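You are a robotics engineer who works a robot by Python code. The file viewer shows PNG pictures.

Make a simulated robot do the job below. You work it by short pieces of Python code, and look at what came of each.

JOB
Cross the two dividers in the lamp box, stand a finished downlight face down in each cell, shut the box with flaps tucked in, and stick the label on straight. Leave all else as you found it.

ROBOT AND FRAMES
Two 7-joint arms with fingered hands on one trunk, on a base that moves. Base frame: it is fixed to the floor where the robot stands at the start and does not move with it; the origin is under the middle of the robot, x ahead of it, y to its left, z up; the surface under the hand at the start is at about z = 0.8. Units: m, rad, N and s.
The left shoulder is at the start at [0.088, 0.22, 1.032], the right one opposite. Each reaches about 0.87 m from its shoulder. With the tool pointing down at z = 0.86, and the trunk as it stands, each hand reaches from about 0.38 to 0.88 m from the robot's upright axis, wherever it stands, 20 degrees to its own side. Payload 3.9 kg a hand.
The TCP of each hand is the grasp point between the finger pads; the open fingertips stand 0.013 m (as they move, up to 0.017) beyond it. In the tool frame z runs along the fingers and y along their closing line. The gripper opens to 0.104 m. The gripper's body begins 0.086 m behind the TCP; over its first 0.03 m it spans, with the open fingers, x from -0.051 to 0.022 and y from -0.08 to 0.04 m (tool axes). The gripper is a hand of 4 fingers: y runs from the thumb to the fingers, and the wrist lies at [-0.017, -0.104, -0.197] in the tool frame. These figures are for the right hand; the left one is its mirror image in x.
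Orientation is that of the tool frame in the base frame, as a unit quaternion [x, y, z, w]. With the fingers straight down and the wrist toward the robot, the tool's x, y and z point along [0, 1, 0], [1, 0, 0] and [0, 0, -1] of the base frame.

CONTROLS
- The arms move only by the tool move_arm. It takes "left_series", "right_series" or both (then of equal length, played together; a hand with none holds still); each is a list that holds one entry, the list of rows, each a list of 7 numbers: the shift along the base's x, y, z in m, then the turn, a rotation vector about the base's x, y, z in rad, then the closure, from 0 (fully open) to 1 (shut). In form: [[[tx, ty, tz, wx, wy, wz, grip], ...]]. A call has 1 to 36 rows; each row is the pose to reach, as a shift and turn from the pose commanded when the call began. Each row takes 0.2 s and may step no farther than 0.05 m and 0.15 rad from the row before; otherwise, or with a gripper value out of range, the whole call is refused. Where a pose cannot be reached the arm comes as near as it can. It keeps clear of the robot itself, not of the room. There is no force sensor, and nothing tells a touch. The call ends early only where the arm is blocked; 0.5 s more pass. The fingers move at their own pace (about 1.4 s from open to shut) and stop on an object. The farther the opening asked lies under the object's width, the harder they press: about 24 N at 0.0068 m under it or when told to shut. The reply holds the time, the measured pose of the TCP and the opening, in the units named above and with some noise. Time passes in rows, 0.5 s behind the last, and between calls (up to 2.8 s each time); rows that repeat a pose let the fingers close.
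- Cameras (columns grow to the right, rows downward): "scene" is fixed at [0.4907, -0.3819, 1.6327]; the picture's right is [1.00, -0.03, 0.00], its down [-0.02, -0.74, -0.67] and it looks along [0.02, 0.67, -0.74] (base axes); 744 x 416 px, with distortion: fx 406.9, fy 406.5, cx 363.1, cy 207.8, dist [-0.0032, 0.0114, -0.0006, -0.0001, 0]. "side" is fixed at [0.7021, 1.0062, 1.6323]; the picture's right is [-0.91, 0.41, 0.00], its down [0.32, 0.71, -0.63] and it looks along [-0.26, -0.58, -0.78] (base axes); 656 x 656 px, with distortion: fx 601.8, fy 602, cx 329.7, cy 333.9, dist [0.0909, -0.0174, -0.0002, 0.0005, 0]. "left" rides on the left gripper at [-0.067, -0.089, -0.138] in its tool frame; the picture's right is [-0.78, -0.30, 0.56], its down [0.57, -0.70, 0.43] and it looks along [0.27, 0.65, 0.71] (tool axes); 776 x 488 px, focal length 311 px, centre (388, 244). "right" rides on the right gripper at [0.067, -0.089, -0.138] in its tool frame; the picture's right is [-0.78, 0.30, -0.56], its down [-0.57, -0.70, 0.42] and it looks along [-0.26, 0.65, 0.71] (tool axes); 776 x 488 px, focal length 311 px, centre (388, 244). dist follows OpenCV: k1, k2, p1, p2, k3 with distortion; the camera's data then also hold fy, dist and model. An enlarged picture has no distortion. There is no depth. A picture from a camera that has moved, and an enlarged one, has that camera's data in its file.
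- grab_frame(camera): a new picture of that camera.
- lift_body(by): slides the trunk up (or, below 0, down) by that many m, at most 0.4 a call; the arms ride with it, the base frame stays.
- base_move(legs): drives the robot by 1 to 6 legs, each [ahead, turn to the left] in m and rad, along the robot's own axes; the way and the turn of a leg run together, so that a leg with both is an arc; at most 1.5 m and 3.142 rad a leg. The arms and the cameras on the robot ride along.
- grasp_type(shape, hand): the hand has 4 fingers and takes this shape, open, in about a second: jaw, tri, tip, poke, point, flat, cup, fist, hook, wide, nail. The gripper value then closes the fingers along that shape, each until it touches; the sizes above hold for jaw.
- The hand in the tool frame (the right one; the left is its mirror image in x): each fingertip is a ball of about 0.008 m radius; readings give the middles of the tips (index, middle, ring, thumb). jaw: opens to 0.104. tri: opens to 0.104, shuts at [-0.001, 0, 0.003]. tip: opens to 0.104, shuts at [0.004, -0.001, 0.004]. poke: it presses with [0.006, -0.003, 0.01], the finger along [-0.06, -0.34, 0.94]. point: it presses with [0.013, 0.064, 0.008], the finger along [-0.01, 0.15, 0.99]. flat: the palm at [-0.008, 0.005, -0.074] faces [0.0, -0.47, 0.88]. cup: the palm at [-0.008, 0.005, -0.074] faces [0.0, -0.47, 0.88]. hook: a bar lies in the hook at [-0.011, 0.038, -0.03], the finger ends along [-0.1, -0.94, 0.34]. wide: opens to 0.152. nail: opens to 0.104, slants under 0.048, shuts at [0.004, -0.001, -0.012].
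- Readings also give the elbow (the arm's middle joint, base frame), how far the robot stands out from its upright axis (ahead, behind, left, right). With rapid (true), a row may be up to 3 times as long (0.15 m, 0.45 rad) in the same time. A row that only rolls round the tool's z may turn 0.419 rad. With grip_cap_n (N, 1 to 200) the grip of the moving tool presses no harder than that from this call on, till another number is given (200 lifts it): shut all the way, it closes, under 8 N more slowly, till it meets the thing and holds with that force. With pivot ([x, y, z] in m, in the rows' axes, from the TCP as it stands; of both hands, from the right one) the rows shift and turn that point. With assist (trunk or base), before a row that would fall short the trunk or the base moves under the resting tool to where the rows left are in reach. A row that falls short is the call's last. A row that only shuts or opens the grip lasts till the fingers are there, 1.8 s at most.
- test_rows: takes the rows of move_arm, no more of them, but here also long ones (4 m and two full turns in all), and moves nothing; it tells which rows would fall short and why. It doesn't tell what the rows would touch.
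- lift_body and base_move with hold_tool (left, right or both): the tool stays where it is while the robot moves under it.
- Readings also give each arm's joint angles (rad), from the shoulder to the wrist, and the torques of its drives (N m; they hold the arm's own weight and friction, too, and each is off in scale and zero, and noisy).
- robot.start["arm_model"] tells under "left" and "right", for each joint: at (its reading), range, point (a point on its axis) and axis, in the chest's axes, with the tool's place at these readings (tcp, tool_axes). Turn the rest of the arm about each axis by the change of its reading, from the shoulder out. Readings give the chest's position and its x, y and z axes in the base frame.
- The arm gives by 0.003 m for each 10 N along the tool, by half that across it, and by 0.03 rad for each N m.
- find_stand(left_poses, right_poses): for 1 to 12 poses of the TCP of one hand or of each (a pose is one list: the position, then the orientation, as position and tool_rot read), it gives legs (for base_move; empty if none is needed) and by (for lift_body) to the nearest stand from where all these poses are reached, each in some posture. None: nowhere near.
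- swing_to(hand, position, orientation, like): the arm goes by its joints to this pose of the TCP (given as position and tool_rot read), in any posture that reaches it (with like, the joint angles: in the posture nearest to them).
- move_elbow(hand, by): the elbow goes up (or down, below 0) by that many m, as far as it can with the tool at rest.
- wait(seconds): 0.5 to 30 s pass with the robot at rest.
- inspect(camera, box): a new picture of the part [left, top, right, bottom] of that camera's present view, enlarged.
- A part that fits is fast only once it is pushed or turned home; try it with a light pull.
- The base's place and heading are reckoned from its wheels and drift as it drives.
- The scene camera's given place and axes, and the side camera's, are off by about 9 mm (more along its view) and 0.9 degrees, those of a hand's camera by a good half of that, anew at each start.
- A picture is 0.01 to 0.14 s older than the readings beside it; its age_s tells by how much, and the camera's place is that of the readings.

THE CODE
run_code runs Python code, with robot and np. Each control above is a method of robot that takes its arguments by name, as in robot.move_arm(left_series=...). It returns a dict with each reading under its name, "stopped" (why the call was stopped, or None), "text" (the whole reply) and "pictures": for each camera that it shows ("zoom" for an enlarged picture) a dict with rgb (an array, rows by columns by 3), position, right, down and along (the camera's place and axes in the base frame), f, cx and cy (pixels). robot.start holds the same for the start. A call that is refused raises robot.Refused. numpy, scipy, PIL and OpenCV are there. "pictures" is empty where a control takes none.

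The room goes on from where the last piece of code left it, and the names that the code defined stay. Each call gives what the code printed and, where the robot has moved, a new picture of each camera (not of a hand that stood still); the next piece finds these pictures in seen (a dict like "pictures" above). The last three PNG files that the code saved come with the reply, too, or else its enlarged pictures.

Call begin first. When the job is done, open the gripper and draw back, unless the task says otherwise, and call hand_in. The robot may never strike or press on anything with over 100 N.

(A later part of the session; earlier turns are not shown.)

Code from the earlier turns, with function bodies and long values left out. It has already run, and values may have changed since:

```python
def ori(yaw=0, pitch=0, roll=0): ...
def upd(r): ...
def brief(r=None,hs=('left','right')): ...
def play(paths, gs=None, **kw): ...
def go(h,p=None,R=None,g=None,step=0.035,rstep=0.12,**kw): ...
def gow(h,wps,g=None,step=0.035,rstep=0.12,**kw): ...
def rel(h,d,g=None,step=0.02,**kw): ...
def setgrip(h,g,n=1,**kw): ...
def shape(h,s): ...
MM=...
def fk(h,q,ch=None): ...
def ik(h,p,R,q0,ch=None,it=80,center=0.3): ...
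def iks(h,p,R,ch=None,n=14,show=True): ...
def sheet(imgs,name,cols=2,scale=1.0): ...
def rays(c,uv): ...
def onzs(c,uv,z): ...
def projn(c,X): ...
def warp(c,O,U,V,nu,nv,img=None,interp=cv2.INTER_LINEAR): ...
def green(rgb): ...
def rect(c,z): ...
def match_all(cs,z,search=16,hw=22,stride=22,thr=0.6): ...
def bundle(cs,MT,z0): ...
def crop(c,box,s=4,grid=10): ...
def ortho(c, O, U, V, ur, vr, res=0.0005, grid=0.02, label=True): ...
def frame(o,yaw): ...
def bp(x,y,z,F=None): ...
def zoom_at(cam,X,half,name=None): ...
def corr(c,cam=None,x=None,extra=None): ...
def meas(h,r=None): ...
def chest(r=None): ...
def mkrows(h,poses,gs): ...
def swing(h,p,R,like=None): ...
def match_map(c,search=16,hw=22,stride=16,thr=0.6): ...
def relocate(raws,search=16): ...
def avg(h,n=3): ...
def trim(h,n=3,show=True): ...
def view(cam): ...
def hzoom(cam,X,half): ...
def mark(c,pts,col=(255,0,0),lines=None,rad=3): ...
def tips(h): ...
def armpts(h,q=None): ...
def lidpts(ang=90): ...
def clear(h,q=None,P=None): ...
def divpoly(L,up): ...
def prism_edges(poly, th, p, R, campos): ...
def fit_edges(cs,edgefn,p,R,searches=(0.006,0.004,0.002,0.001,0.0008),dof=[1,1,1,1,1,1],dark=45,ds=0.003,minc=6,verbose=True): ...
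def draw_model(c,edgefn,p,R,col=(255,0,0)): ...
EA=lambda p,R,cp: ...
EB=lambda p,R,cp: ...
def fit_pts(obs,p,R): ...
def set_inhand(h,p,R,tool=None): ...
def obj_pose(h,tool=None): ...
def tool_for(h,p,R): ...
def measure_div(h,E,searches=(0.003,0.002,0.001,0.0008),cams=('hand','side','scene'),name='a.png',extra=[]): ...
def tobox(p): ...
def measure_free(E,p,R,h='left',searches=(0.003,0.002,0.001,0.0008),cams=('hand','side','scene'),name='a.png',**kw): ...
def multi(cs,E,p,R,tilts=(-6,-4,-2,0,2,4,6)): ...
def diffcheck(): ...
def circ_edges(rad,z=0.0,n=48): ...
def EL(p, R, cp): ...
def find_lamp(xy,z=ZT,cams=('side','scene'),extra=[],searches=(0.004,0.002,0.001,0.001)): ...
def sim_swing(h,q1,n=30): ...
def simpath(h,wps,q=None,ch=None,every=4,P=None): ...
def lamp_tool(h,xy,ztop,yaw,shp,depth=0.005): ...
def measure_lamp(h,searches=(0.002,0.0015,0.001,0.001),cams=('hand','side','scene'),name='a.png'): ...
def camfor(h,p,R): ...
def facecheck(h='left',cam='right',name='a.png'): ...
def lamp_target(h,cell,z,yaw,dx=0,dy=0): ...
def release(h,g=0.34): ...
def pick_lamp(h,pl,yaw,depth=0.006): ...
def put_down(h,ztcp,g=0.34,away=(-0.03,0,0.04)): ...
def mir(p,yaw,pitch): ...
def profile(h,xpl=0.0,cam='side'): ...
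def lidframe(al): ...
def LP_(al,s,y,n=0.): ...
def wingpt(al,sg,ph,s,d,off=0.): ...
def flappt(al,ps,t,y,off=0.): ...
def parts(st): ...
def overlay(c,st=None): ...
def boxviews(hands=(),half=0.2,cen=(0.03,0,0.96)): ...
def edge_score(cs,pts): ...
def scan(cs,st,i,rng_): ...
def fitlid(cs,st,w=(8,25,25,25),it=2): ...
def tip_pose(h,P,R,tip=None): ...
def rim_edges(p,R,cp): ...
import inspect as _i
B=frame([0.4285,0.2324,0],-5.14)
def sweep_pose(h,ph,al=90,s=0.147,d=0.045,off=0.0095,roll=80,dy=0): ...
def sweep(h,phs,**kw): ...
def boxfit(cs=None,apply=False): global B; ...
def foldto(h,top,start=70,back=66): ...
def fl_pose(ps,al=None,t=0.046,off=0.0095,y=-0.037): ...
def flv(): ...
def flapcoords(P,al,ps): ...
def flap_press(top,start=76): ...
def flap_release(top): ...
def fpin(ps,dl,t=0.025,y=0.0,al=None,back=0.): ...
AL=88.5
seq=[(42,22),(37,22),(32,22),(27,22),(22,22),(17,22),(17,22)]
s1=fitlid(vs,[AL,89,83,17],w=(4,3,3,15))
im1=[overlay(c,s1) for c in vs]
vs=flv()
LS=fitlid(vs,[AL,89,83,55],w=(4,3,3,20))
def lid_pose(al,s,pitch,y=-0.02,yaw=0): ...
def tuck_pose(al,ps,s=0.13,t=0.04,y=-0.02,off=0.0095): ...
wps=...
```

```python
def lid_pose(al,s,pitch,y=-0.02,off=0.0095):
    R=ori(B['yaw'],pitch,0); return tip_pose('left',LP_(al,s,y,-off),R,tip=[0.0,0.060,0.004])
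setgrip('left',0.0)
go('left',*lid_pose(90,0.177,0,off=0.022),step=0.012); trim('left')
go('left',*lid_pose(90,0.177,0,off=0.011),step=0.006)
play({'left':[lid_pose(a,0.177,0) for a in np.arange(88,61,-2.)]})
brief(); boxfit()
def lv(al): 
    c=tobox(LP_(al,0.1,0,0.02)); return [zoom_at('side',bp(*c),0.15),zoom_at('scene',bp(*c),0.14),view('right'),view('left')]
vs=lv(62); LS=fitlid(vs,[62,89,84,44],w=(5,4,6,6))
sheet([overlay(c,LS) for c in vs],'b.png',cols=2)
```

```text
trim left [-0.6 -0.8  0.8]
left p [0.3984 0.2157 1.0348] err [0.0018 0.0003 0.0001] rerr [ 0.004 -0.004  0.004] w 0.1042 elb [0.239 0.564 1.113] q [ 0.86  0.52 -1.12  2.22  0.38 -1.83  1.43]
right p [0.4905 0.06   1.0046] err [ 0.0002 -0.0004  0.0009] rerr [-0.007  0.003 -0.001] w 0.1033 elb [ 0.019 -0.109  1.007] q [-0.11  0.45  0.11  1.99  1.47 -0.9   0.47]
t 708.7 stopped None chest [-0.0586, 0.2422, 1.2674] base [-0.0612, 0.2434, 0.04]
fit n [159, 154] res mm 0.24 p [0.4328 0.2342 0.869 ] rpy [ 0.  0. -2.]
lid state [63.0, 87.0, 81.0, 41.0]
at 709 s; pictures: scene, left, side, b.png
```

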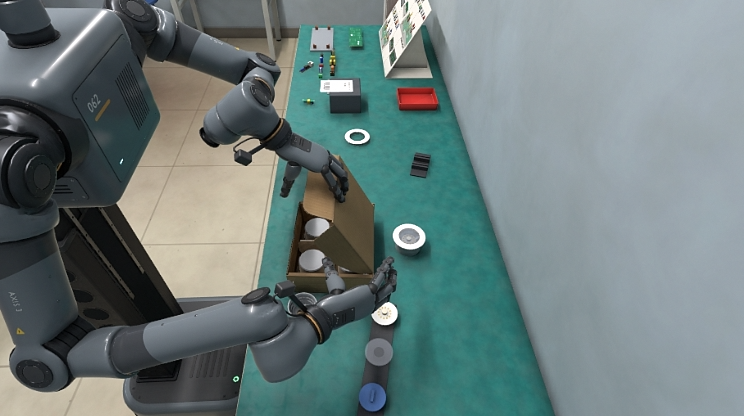

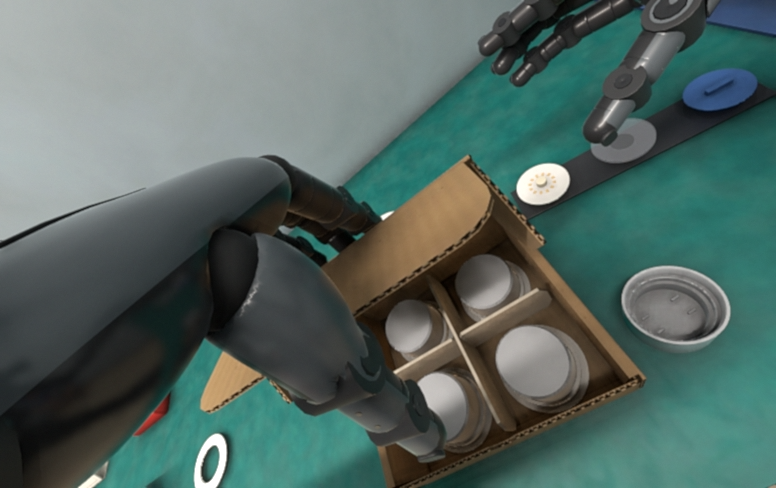

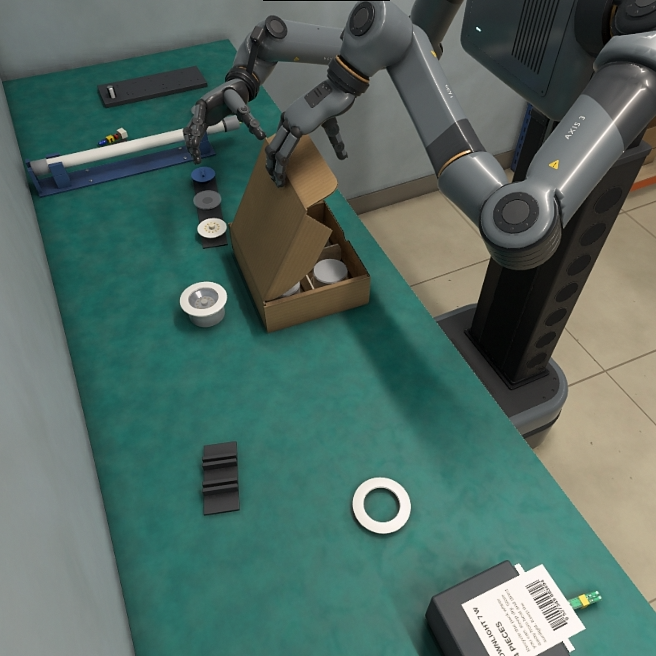

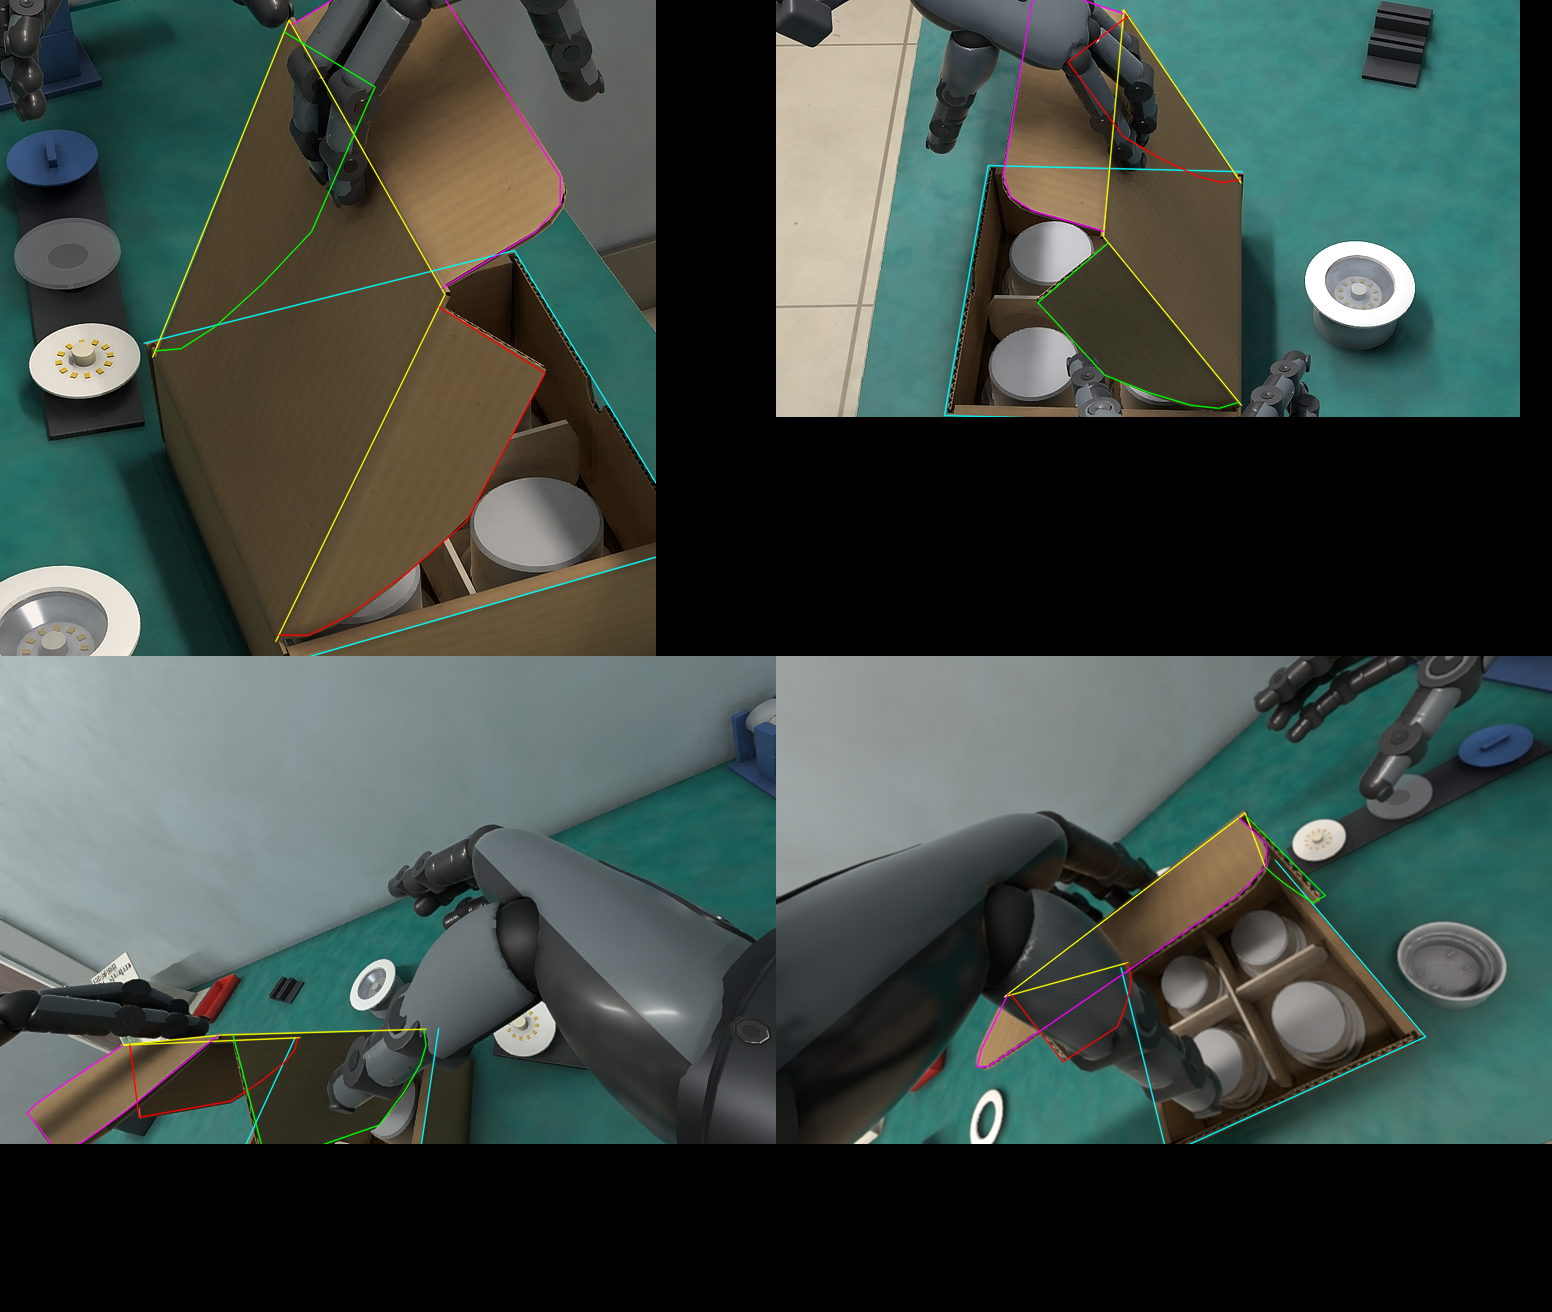

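```python
boxfit(apply=True)
def wpush(al,ph=90,off=0.0095): return sweep_pose('right',ph,al=al,s=0.145,d=0.042,off=off,roll=70)
wps=[wpush(62,off=0.05),wpush(62),wpush(52),wpush(42),wpush(36)]
simpath('right',wps,every=2,P=np.array([[5,5,5.]]))
go('right',*wpush(62,off=0.04),step=0.025); trim('right')
go('right',*wpush(62,off=0.0095),step=0.006)
vs=lv(62); s1=fitlid(vs,[63,88,89,42],w=(3,4,8,4)); im1=[overlay(c,s1) for c in vs]
print(tobox(tips('right')))
sheet(im1,'b.png',cols=2)
```

```text
fit n [157, 152] res mm 0.24 p [0.4328 0.2342 0.869 ] rpy [ 0.  0. -2.]
[0.458 0.065 0.995] e 0.000 mg 0.44 [-0.21  0.44  0.11  2.07  1.47 -0.89  0.44] [7.914 8.064 7.9   7.895 7.879 7.863]
[0.394 0.073 0.977] e 0.000 mg 0.29 [-0.41  0.42  0.11  2.22  1.48 -0.9   0.36] [7.916 8.094 7.933 7.928 7.915 7.899]
[0.362 0.098 0.968] e 0.000 mg 0.21 [-0.5   0.4   0.04  2.31  1.41 -0.87  0.34] [7.917 8.101 7.937 7.932 7.921 7.903]
[0.346 0.119 0.948] e 0.000 mg 0.20 [-0.55  0.39 -0.03  2.31  1.38 -0.81  0.29] [7.917 8.104 7.942 7.937 7.927 7.91 ]
[0.326 0.119 0.911] e 0.000 mg 0.27 [-0.6   0.37 -0.05  2.24  1.46 -0.78  0.13] [7.917 8.116 7.969 7.964 7.957 7.94 ]
worst clear 7.863 margin 0.1890210948339779
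trim right [ 0.3 -0.5  1. ]
lid state [63.0, 87.0, 88.0, 40.0]
[[-0.0074 -0.1104  0.978 ]
 [-0.0066 -0.1171  0.9556]
 [-0.006  -0.1287  0.9353]
 [-0.1263 -0.1161  0.9671]]
at 714 s; pictures: scene, right, side, b.png
```

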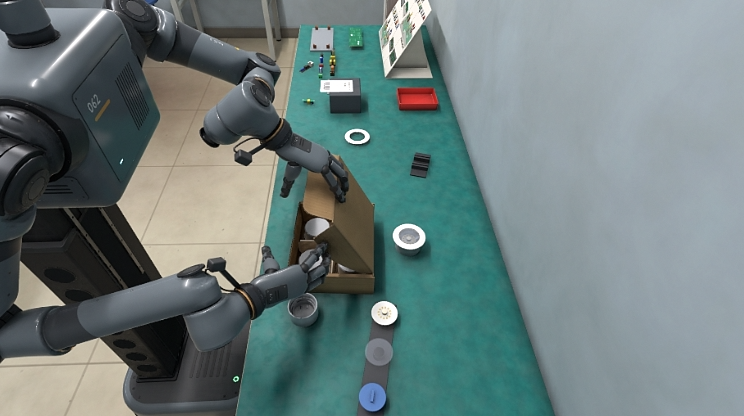

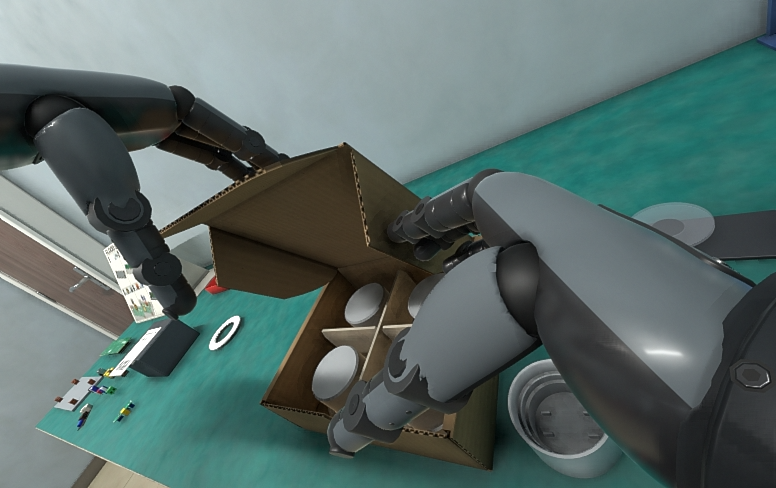

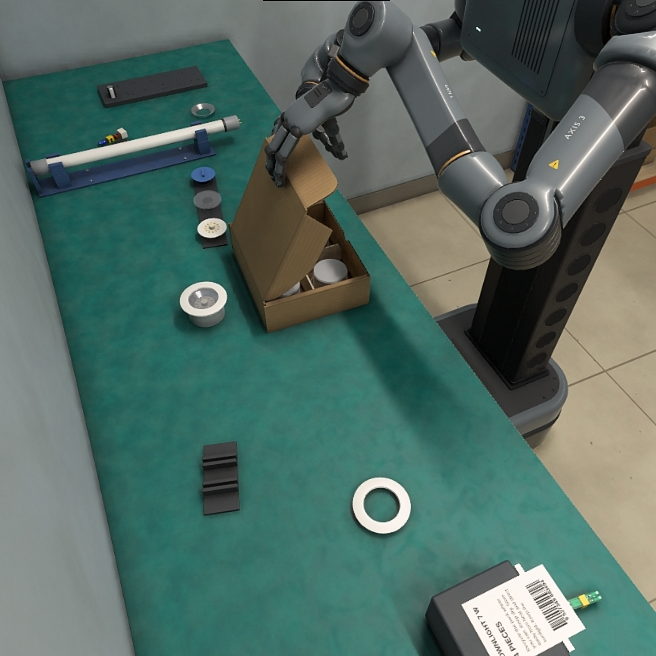

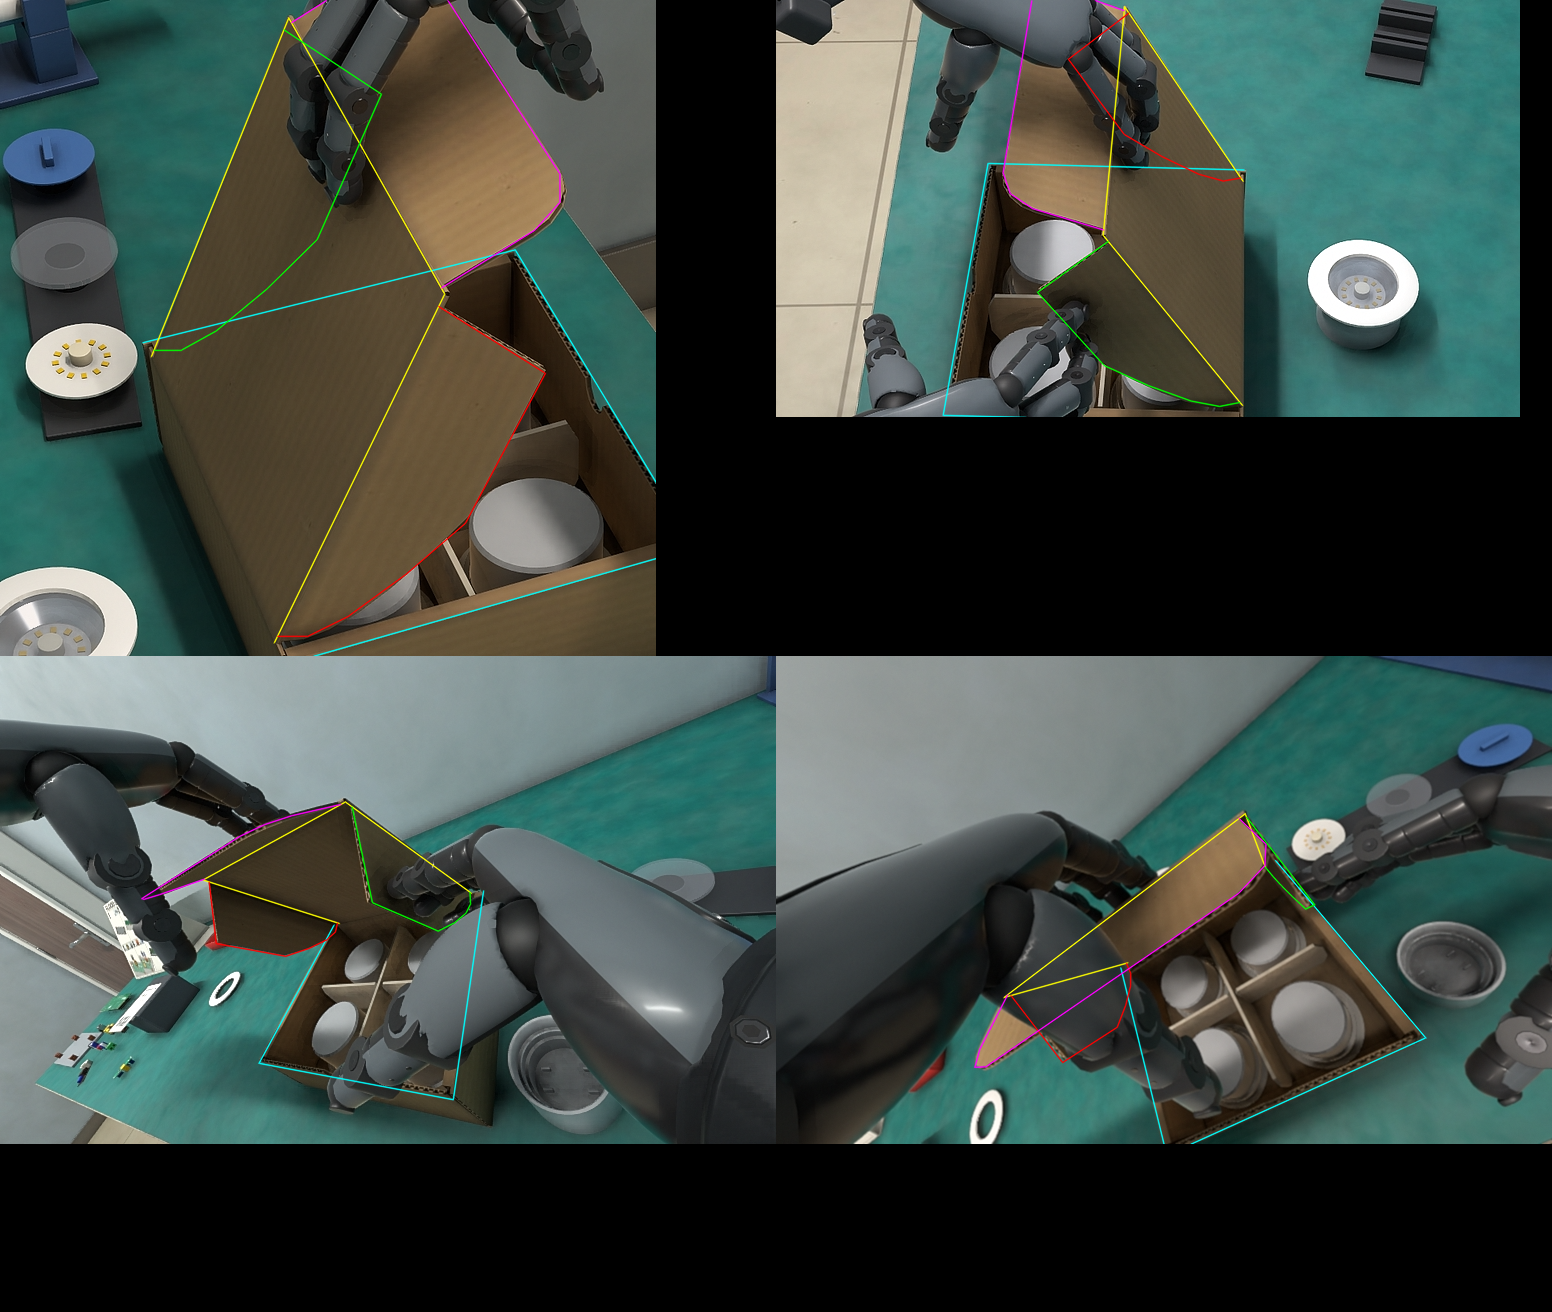

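```python
als=np.arange(60,39,-2.)
play({'left':[lid_pose(a,0.177-0.012*(62-a)/22,-8*(62-a)/22) for a in als],'right':[wpush(a+0.7,off=0.0085) for a in als]})
brief(); boxfit()
vs=lv(41); LS=fitlid(vs,[41,88,89,40],w=(5,4,6,5))
sheet([overlay(c,LS) for c in vs],'b.png',cols=2)
sheet([zoom_at('side',bp(0.04,0.105,0.88),0.06)['rgb'],zoom_at('scene',bp(0.04,-0.105,0.88),0.06)['rgb']],'a.png')
```

```text
left p [0.3519 0.2169 0.9965] err [ 0.0004 -0.0002  0.0009] rerr [ 0.004 -0.007  0.004] w 0.1027 elb [0.222 0.566 1.09 ] q [ 0.76  0.5  -1.15  2.26  0.42 -1.85  1.46]
right p [0.3303 0.1205 0.9217] err [-0.0007  0.0002 -0.0008] rerr [ 0. -0.  0.] w 0.1013 elb [-0.128 -0.071  1.028] q [-0.6   0.35 -0.04  2.27  1.42 -0.81  0.18]
t 716.9 stopped None chest [-0.0586, 0.242, 1.267] base [-0.0612, 0.2434, 0.04]
fit n [136, 95] res mm 0.19 p [0.4325 0.2343 0.869 ] rpy [ 0.    0.   -1.95]
lid state [40.5, 88.0, 86.0, 40.0]
at 717 s; pictures: scene, right, left, side, b.png, a.png
```

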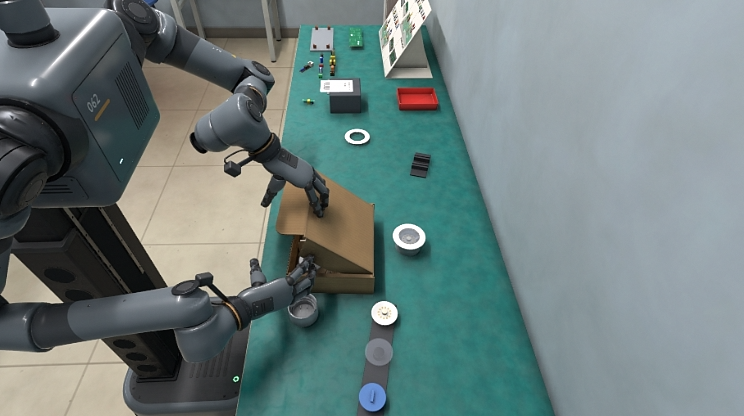

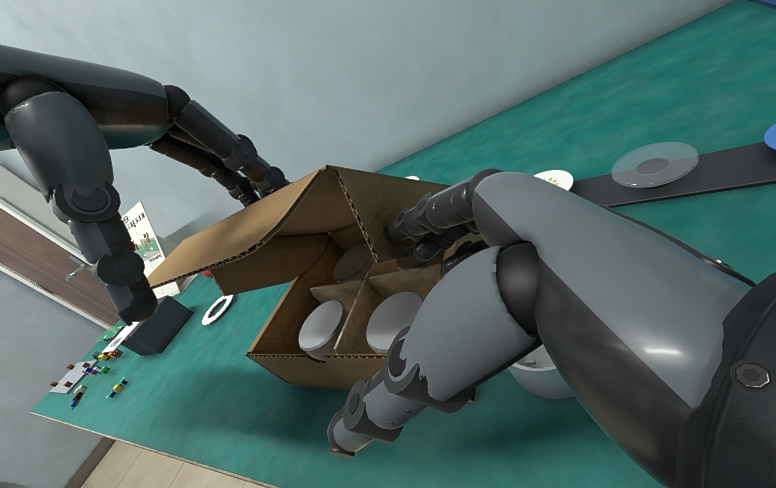

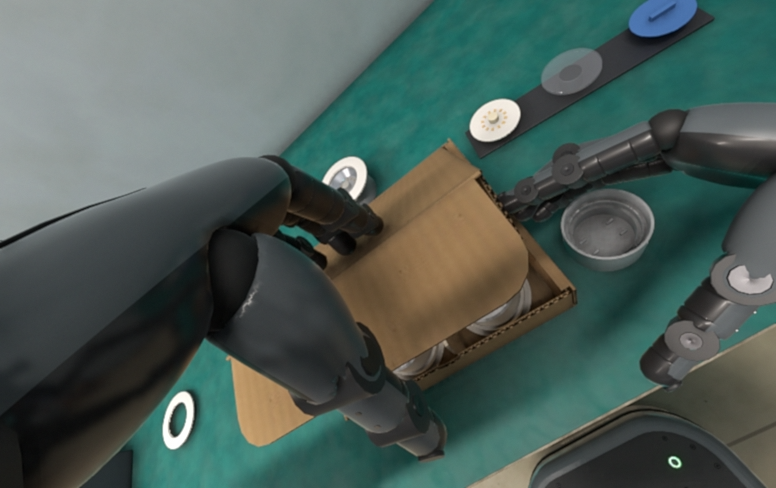

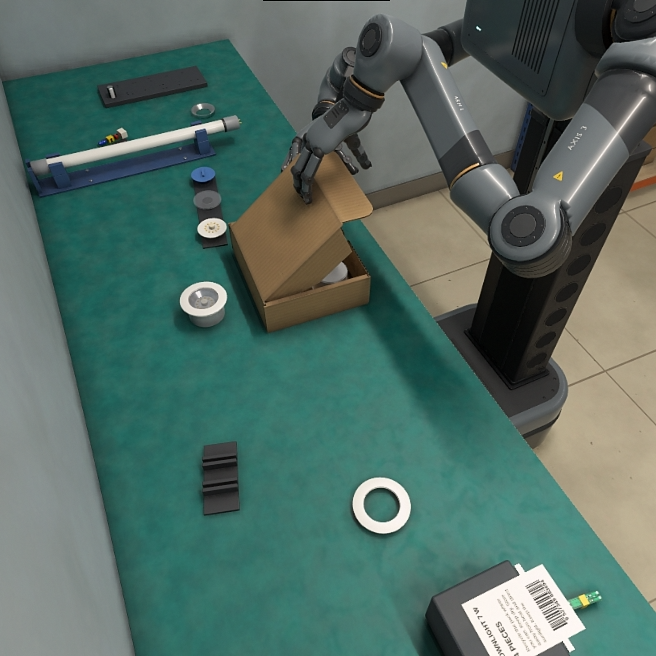

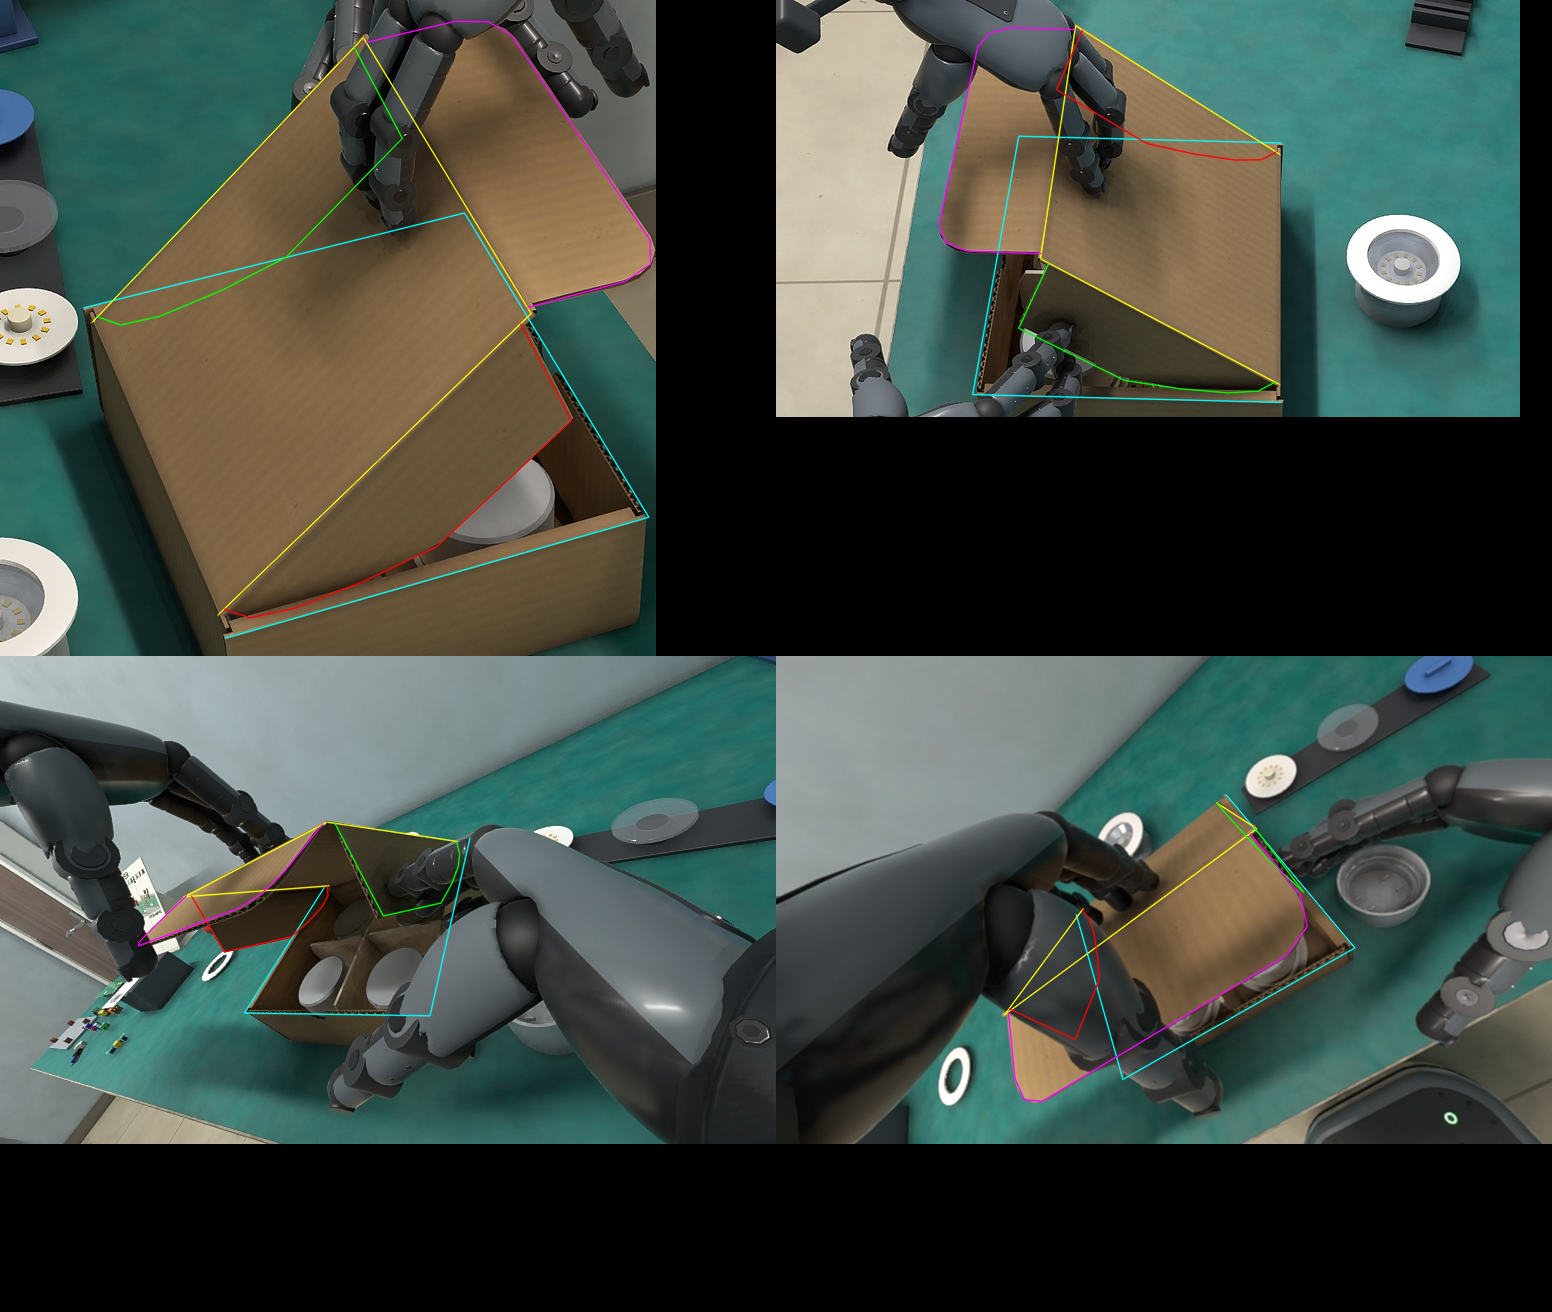

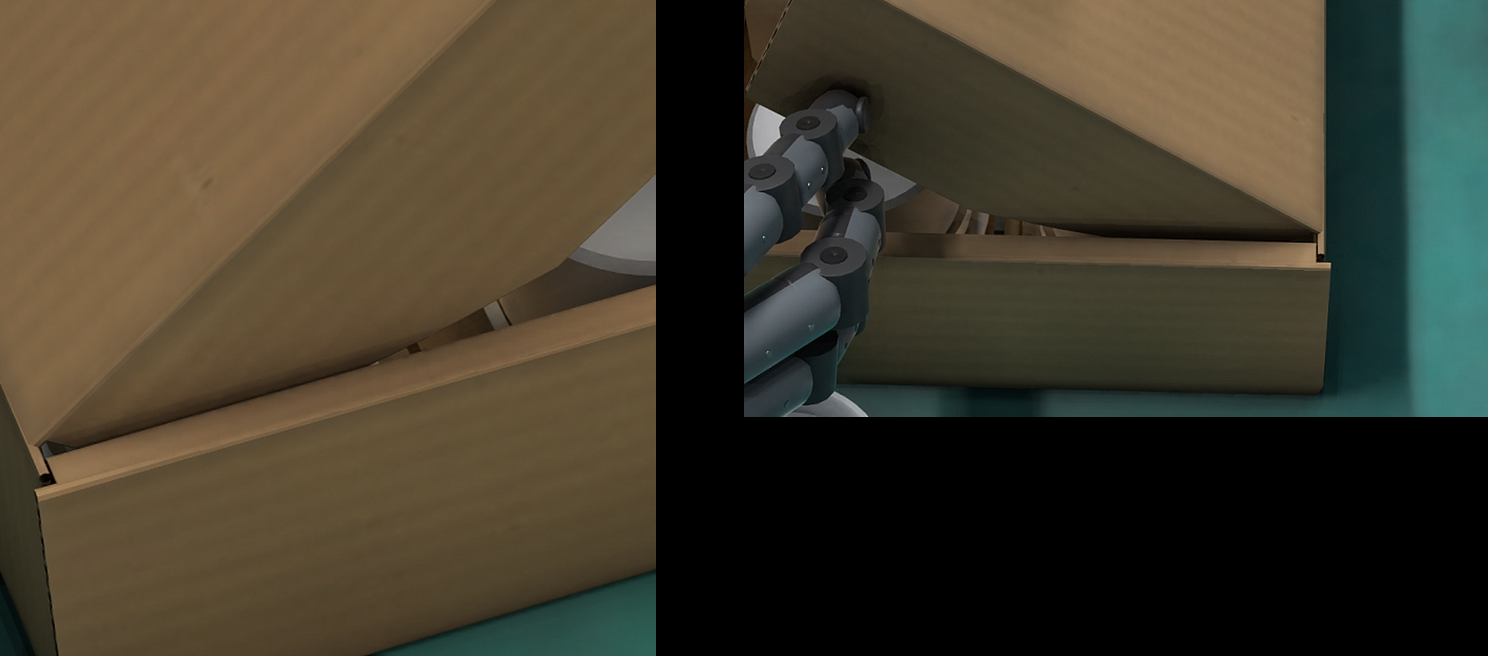

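```python
als=np.arange(38,32.9,-1.25)
play({'left':[lid_pose(a,0.165-0.012*(40-a)/7,-8-5*(40-a)/7) for a in als],'right':[wpush(a+0.7,off=0.0085) for a in als]})
go('right',*wpush(33.7,off=0.035),step=0.008)
rel('right',-B['ey']*0.04+np.array([0,0,0.06]))
brief(); boxfit()
vs=lv(33); LS=fitlid(vs,[33,88,87,40],w=(5,4,6,5))
sheet([overlay(c,LS) for c in vs],'b.png',cols=2)
sheet([zoom_at('side',bp(0.02,0.105,0.88),0.07)['rgb'],zoom_at('scene',bp(0.02,-0.105,0.88),0.07)['rgb']],'a.png')
```

```text
left p [0.3513 0.2168 0.9785] err [ 0.0014 -0.0003 -0.0002] rerr [ 0.005 -0.003  0.001] w 0.104 elb [0.221 0.562 1.09 ] q [ 0.75  0.5  -1.13  2.21  0.5  -1.83  1.44]
right p [0.3219 0.055  0.9664] err [-0.0001  0.0009  0.0011] rerr [-0.003  0.    -0.001] w 0.1009 elb [-0.135 -0.098  1.047] q [-0.64  0.43  0.19  2.33  1.62 -0.93  0.2 ]
t 720.5 stopped None chest [-0.0588, 0.2419, 1.2673] base [-0.0612, 0.2434, 0.04]
fit n [130, 125] res mm 0.21 p [0.4326 0.2342 0.869 ] rpy [ 0.    0.   -1.96]
lid state [33.5, 88.0, 87.0, 39.0]
at 721 s; pictures: scene, right, left, side, b.png, a.png
```

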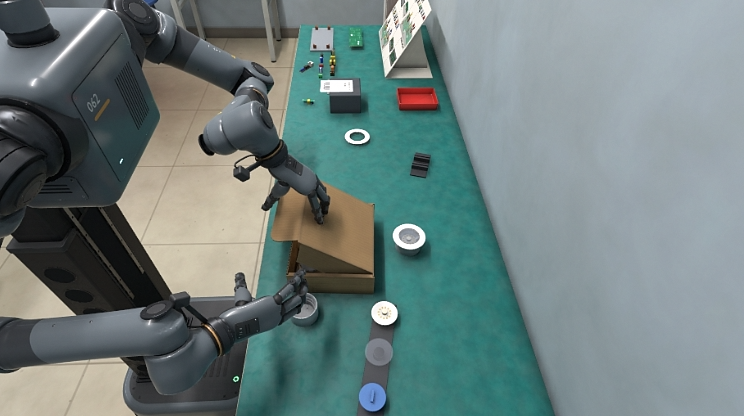

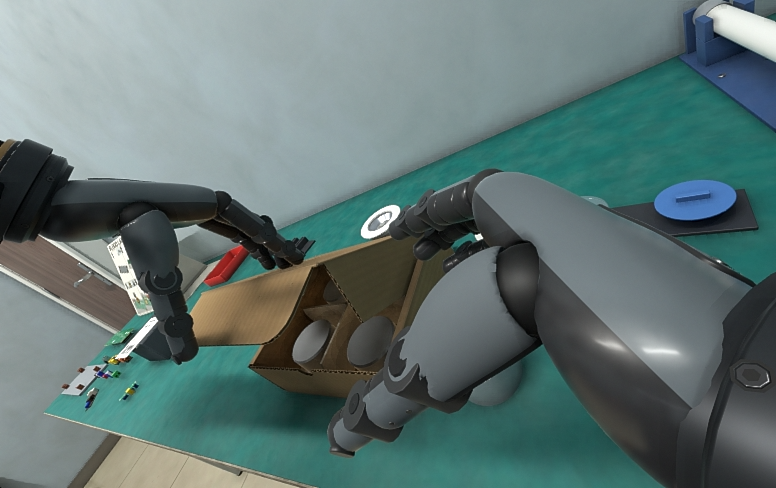

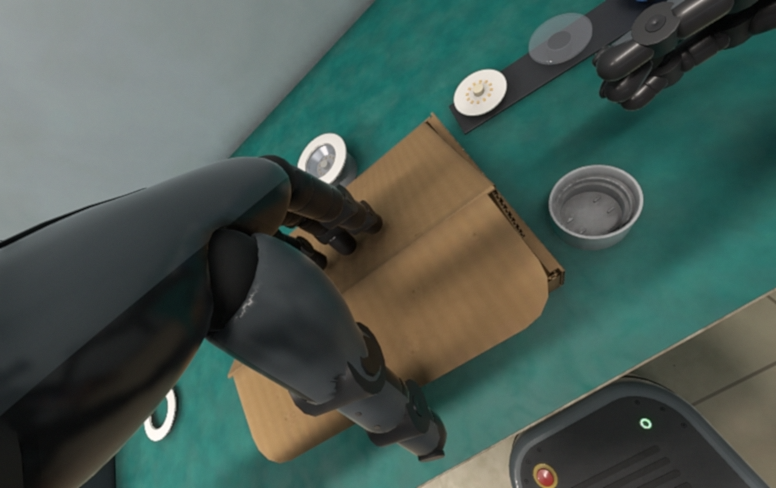

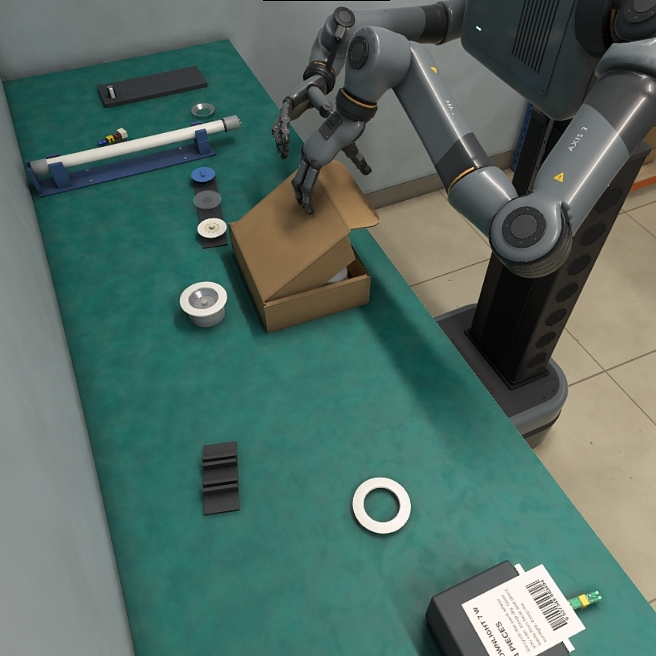

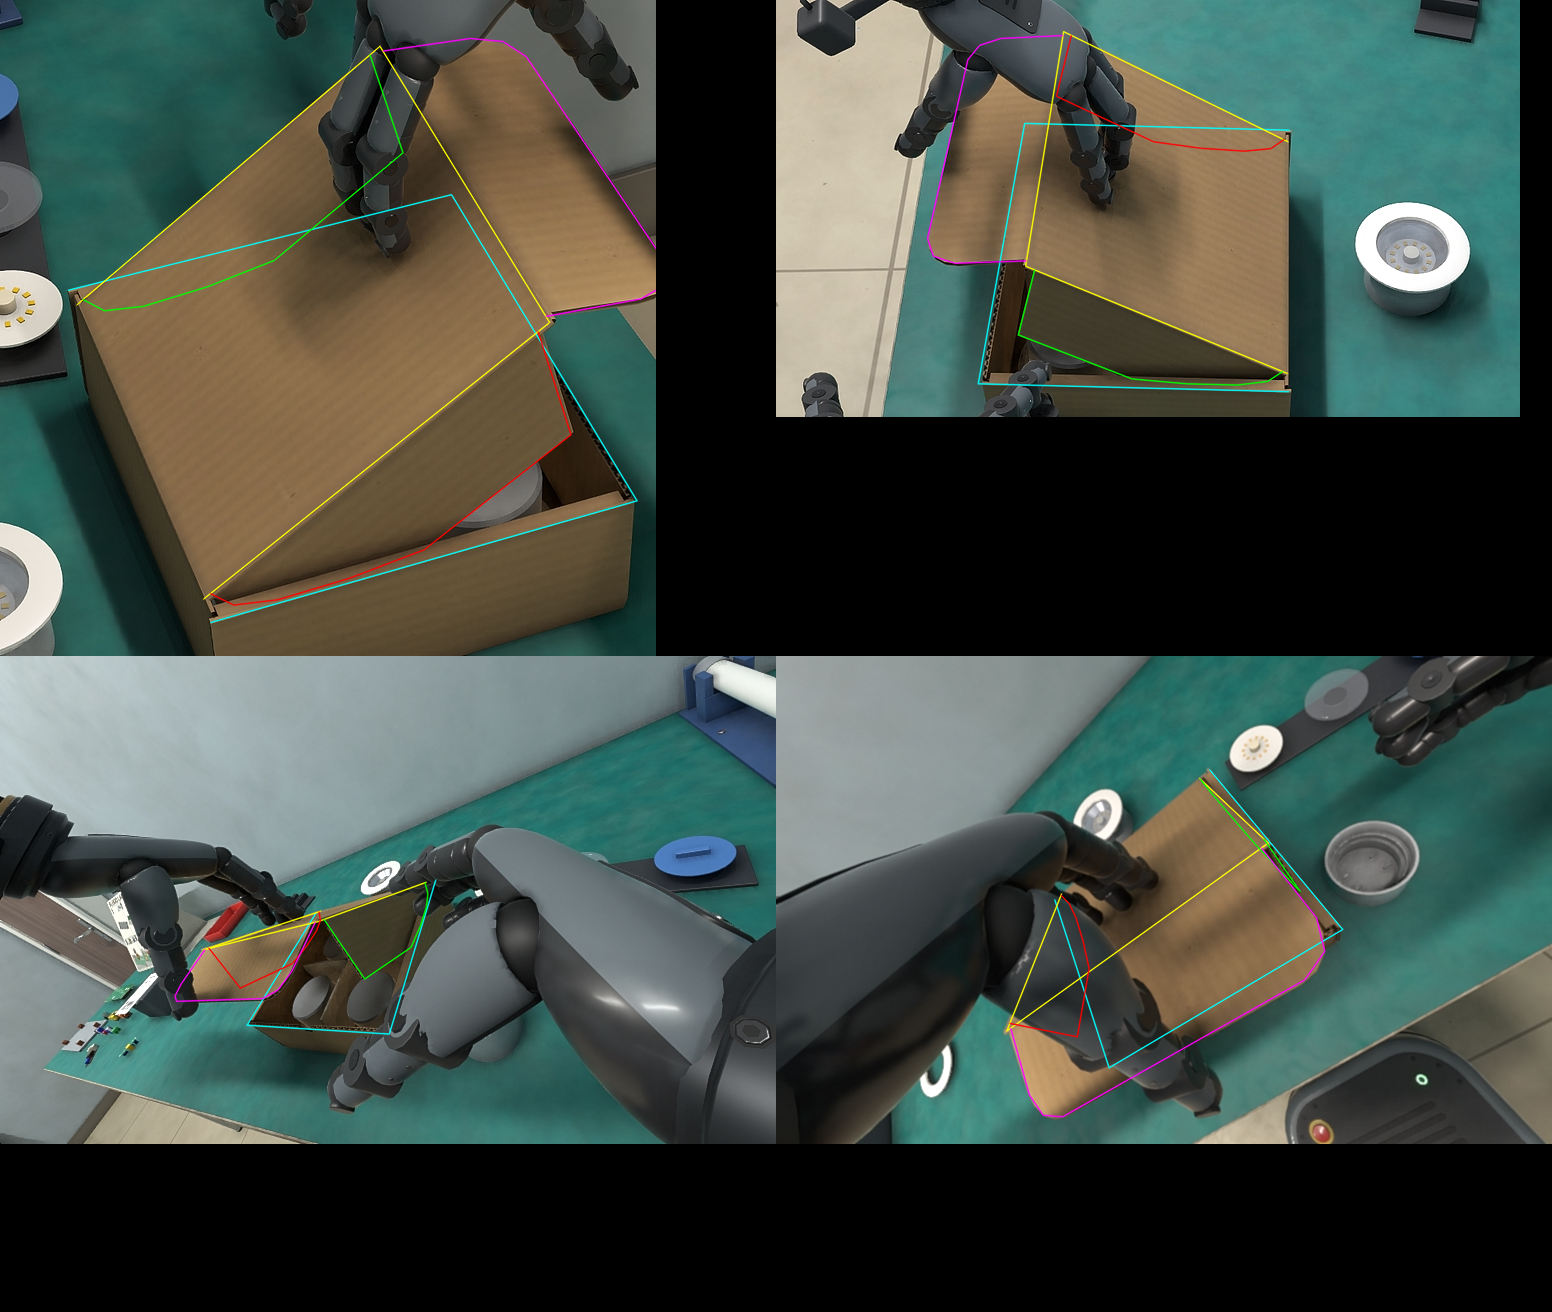

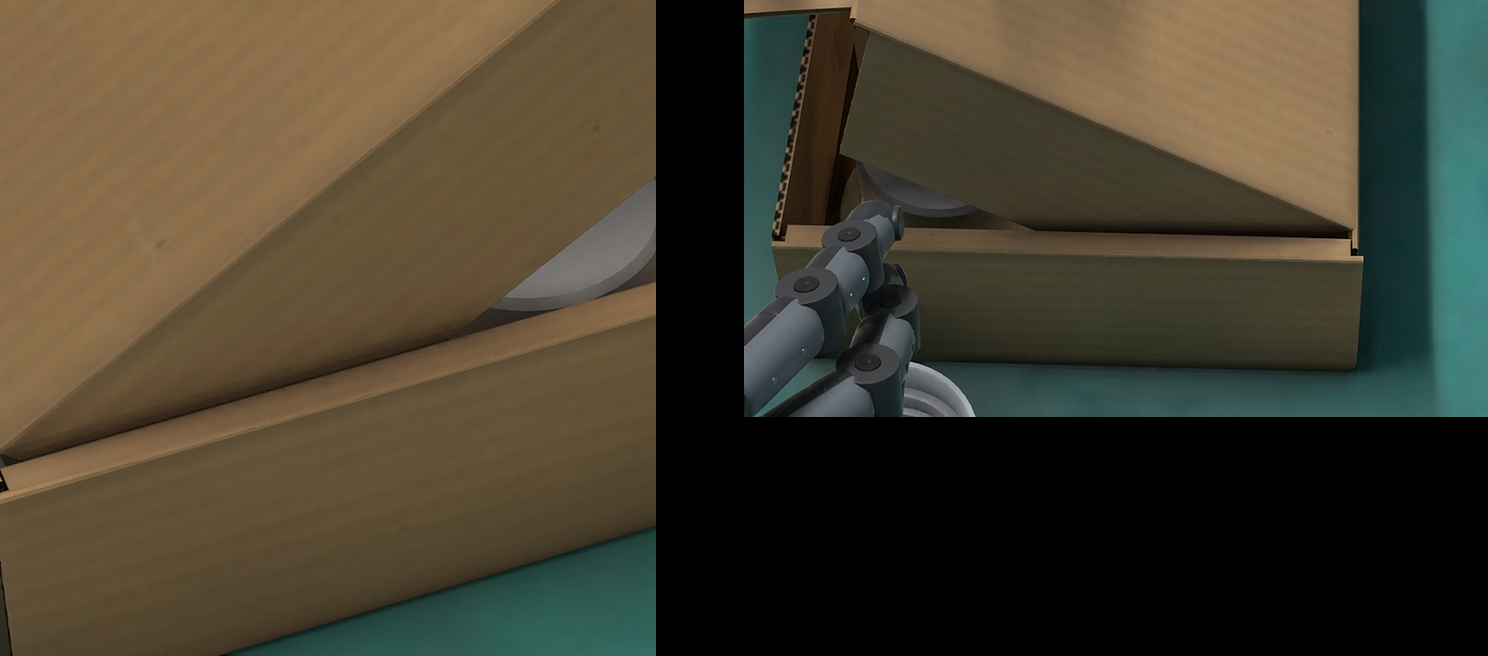

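```python
Rf=ori(B['yaw']+83,0,0); pf=bp(0.118,-0.033,0.861)
wps=[(np.array([0.42,0.0,1.03]),ori(10,0,35)),(np.array([0.53,0.06,1.0]),ori(60,0,0)),(pf+[0.005,0,0.08],Rf),(pf,Rf)]
simpath('right',wps,every=4,P=np.array([LP_(33,s,y) for s in np.arange(0,0.25,0.02) for y in np.arange(-0.1,0.11,0.02)]))
gow('right',wps[:2]); shape('right','tip'); setgrip('right',0.45,grip_cap_n=15)
gow('right',wps[2:3]); trim('right')
print(tobox(tips('right'))); brief()
sheet([zoom_at('side',bp(0.08,0,0.92),0.14)['rgb'],zoom_at('scene',bp(0.08,0,0.92),0.14)['rgb']],'a.png')
```

```text
[0.338 0.045 0.976] e 0.000 mg 0.17 [-0.58  0.5   0.21  2.34  1.54 -0.95  0.27] [0.375 0.367 0.236 0.231 0.182 0.203]
[0.404 0.009 1.019] e 0.000 mg 0.21 [-0.27  0.8   0.2   2.3   1.34 -1.11  0.46] [0.365 0.344 0.252 0.247 0.219 0.223]
[0.457 0.02  1.02 ] e 0.000 mg 0.38 [ 0.05  0.98 -0.03  2.14  1.36 -1.15  0.2 ] [0.351 0.318 0.246 0.241 0.223 0.21 ]
[0.506 0.047 1.007] e 0.000 mg 0.56 [ 0.39  0.99 -0.32  1.95  1.36 -1.19 -0.17] [0.327 0.28  0.232 0.23  0.214 0.191]
[0.54  0.115 0.976] e 0.000 mg 0.77 [ 0.65  0.85 -0.58  1.74  1.35 -1.2  -0.46] [0.281 0.219 0.194 0.203 0.177 0.157]
[0.553 0.197 0.914] e 0.000 mg 0.86 [ 0.8   0.62 -0.77  1.46  1.38 -1.15 -0.7 ] [0.21  0.145 0.137 0.164 0.125 0.102]
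[0.55  0.197 0.861] e 0.000 mg 0.94 [ 0.76  0.57 -0.81  1.36  1.37 -1.07 -0.78] [0.196 0.124 0.105 0.121 0.078 0.056]
worst clear 0.056 margin 0.16528167371468783
trim right [-0.   0.3  1.8]
[[ 0.1176  0.0029  0.9347]
 [ 0.1334 -0.0381  0.9855]
 [ 0.1524 -0.0427  0.9929]
 [ 0.1179 -0.0699  0.9366]]
left p [0.3512 0.217  0.9783] err [ 0.0013 -0.0001 -0.0004] rerr [ 0.004 -0.002  0.001] w 0.104 elb [0.223 0.562 1.087] q [ 0.75  0.5  -1.13  2.21  0.5  -1.83  1.44]
right p [0.5544 0.1972 0.9395] err [-0.0002  0.0001 -0.0015] rerr [-0.002  0.004 -0.003] w 0.0581 elb [ 0.251 -0.079  1.112] q [ 0.77  0.57 -0.65  1.48  1.31 -1.26 -0.69]
t 730.2 stopped None chest [-0.0583, 0.2421, 1.2673] base [-0.0612, 0.2434, 0.04]
at 730 s; pictures: scene, right, side, a.png
```

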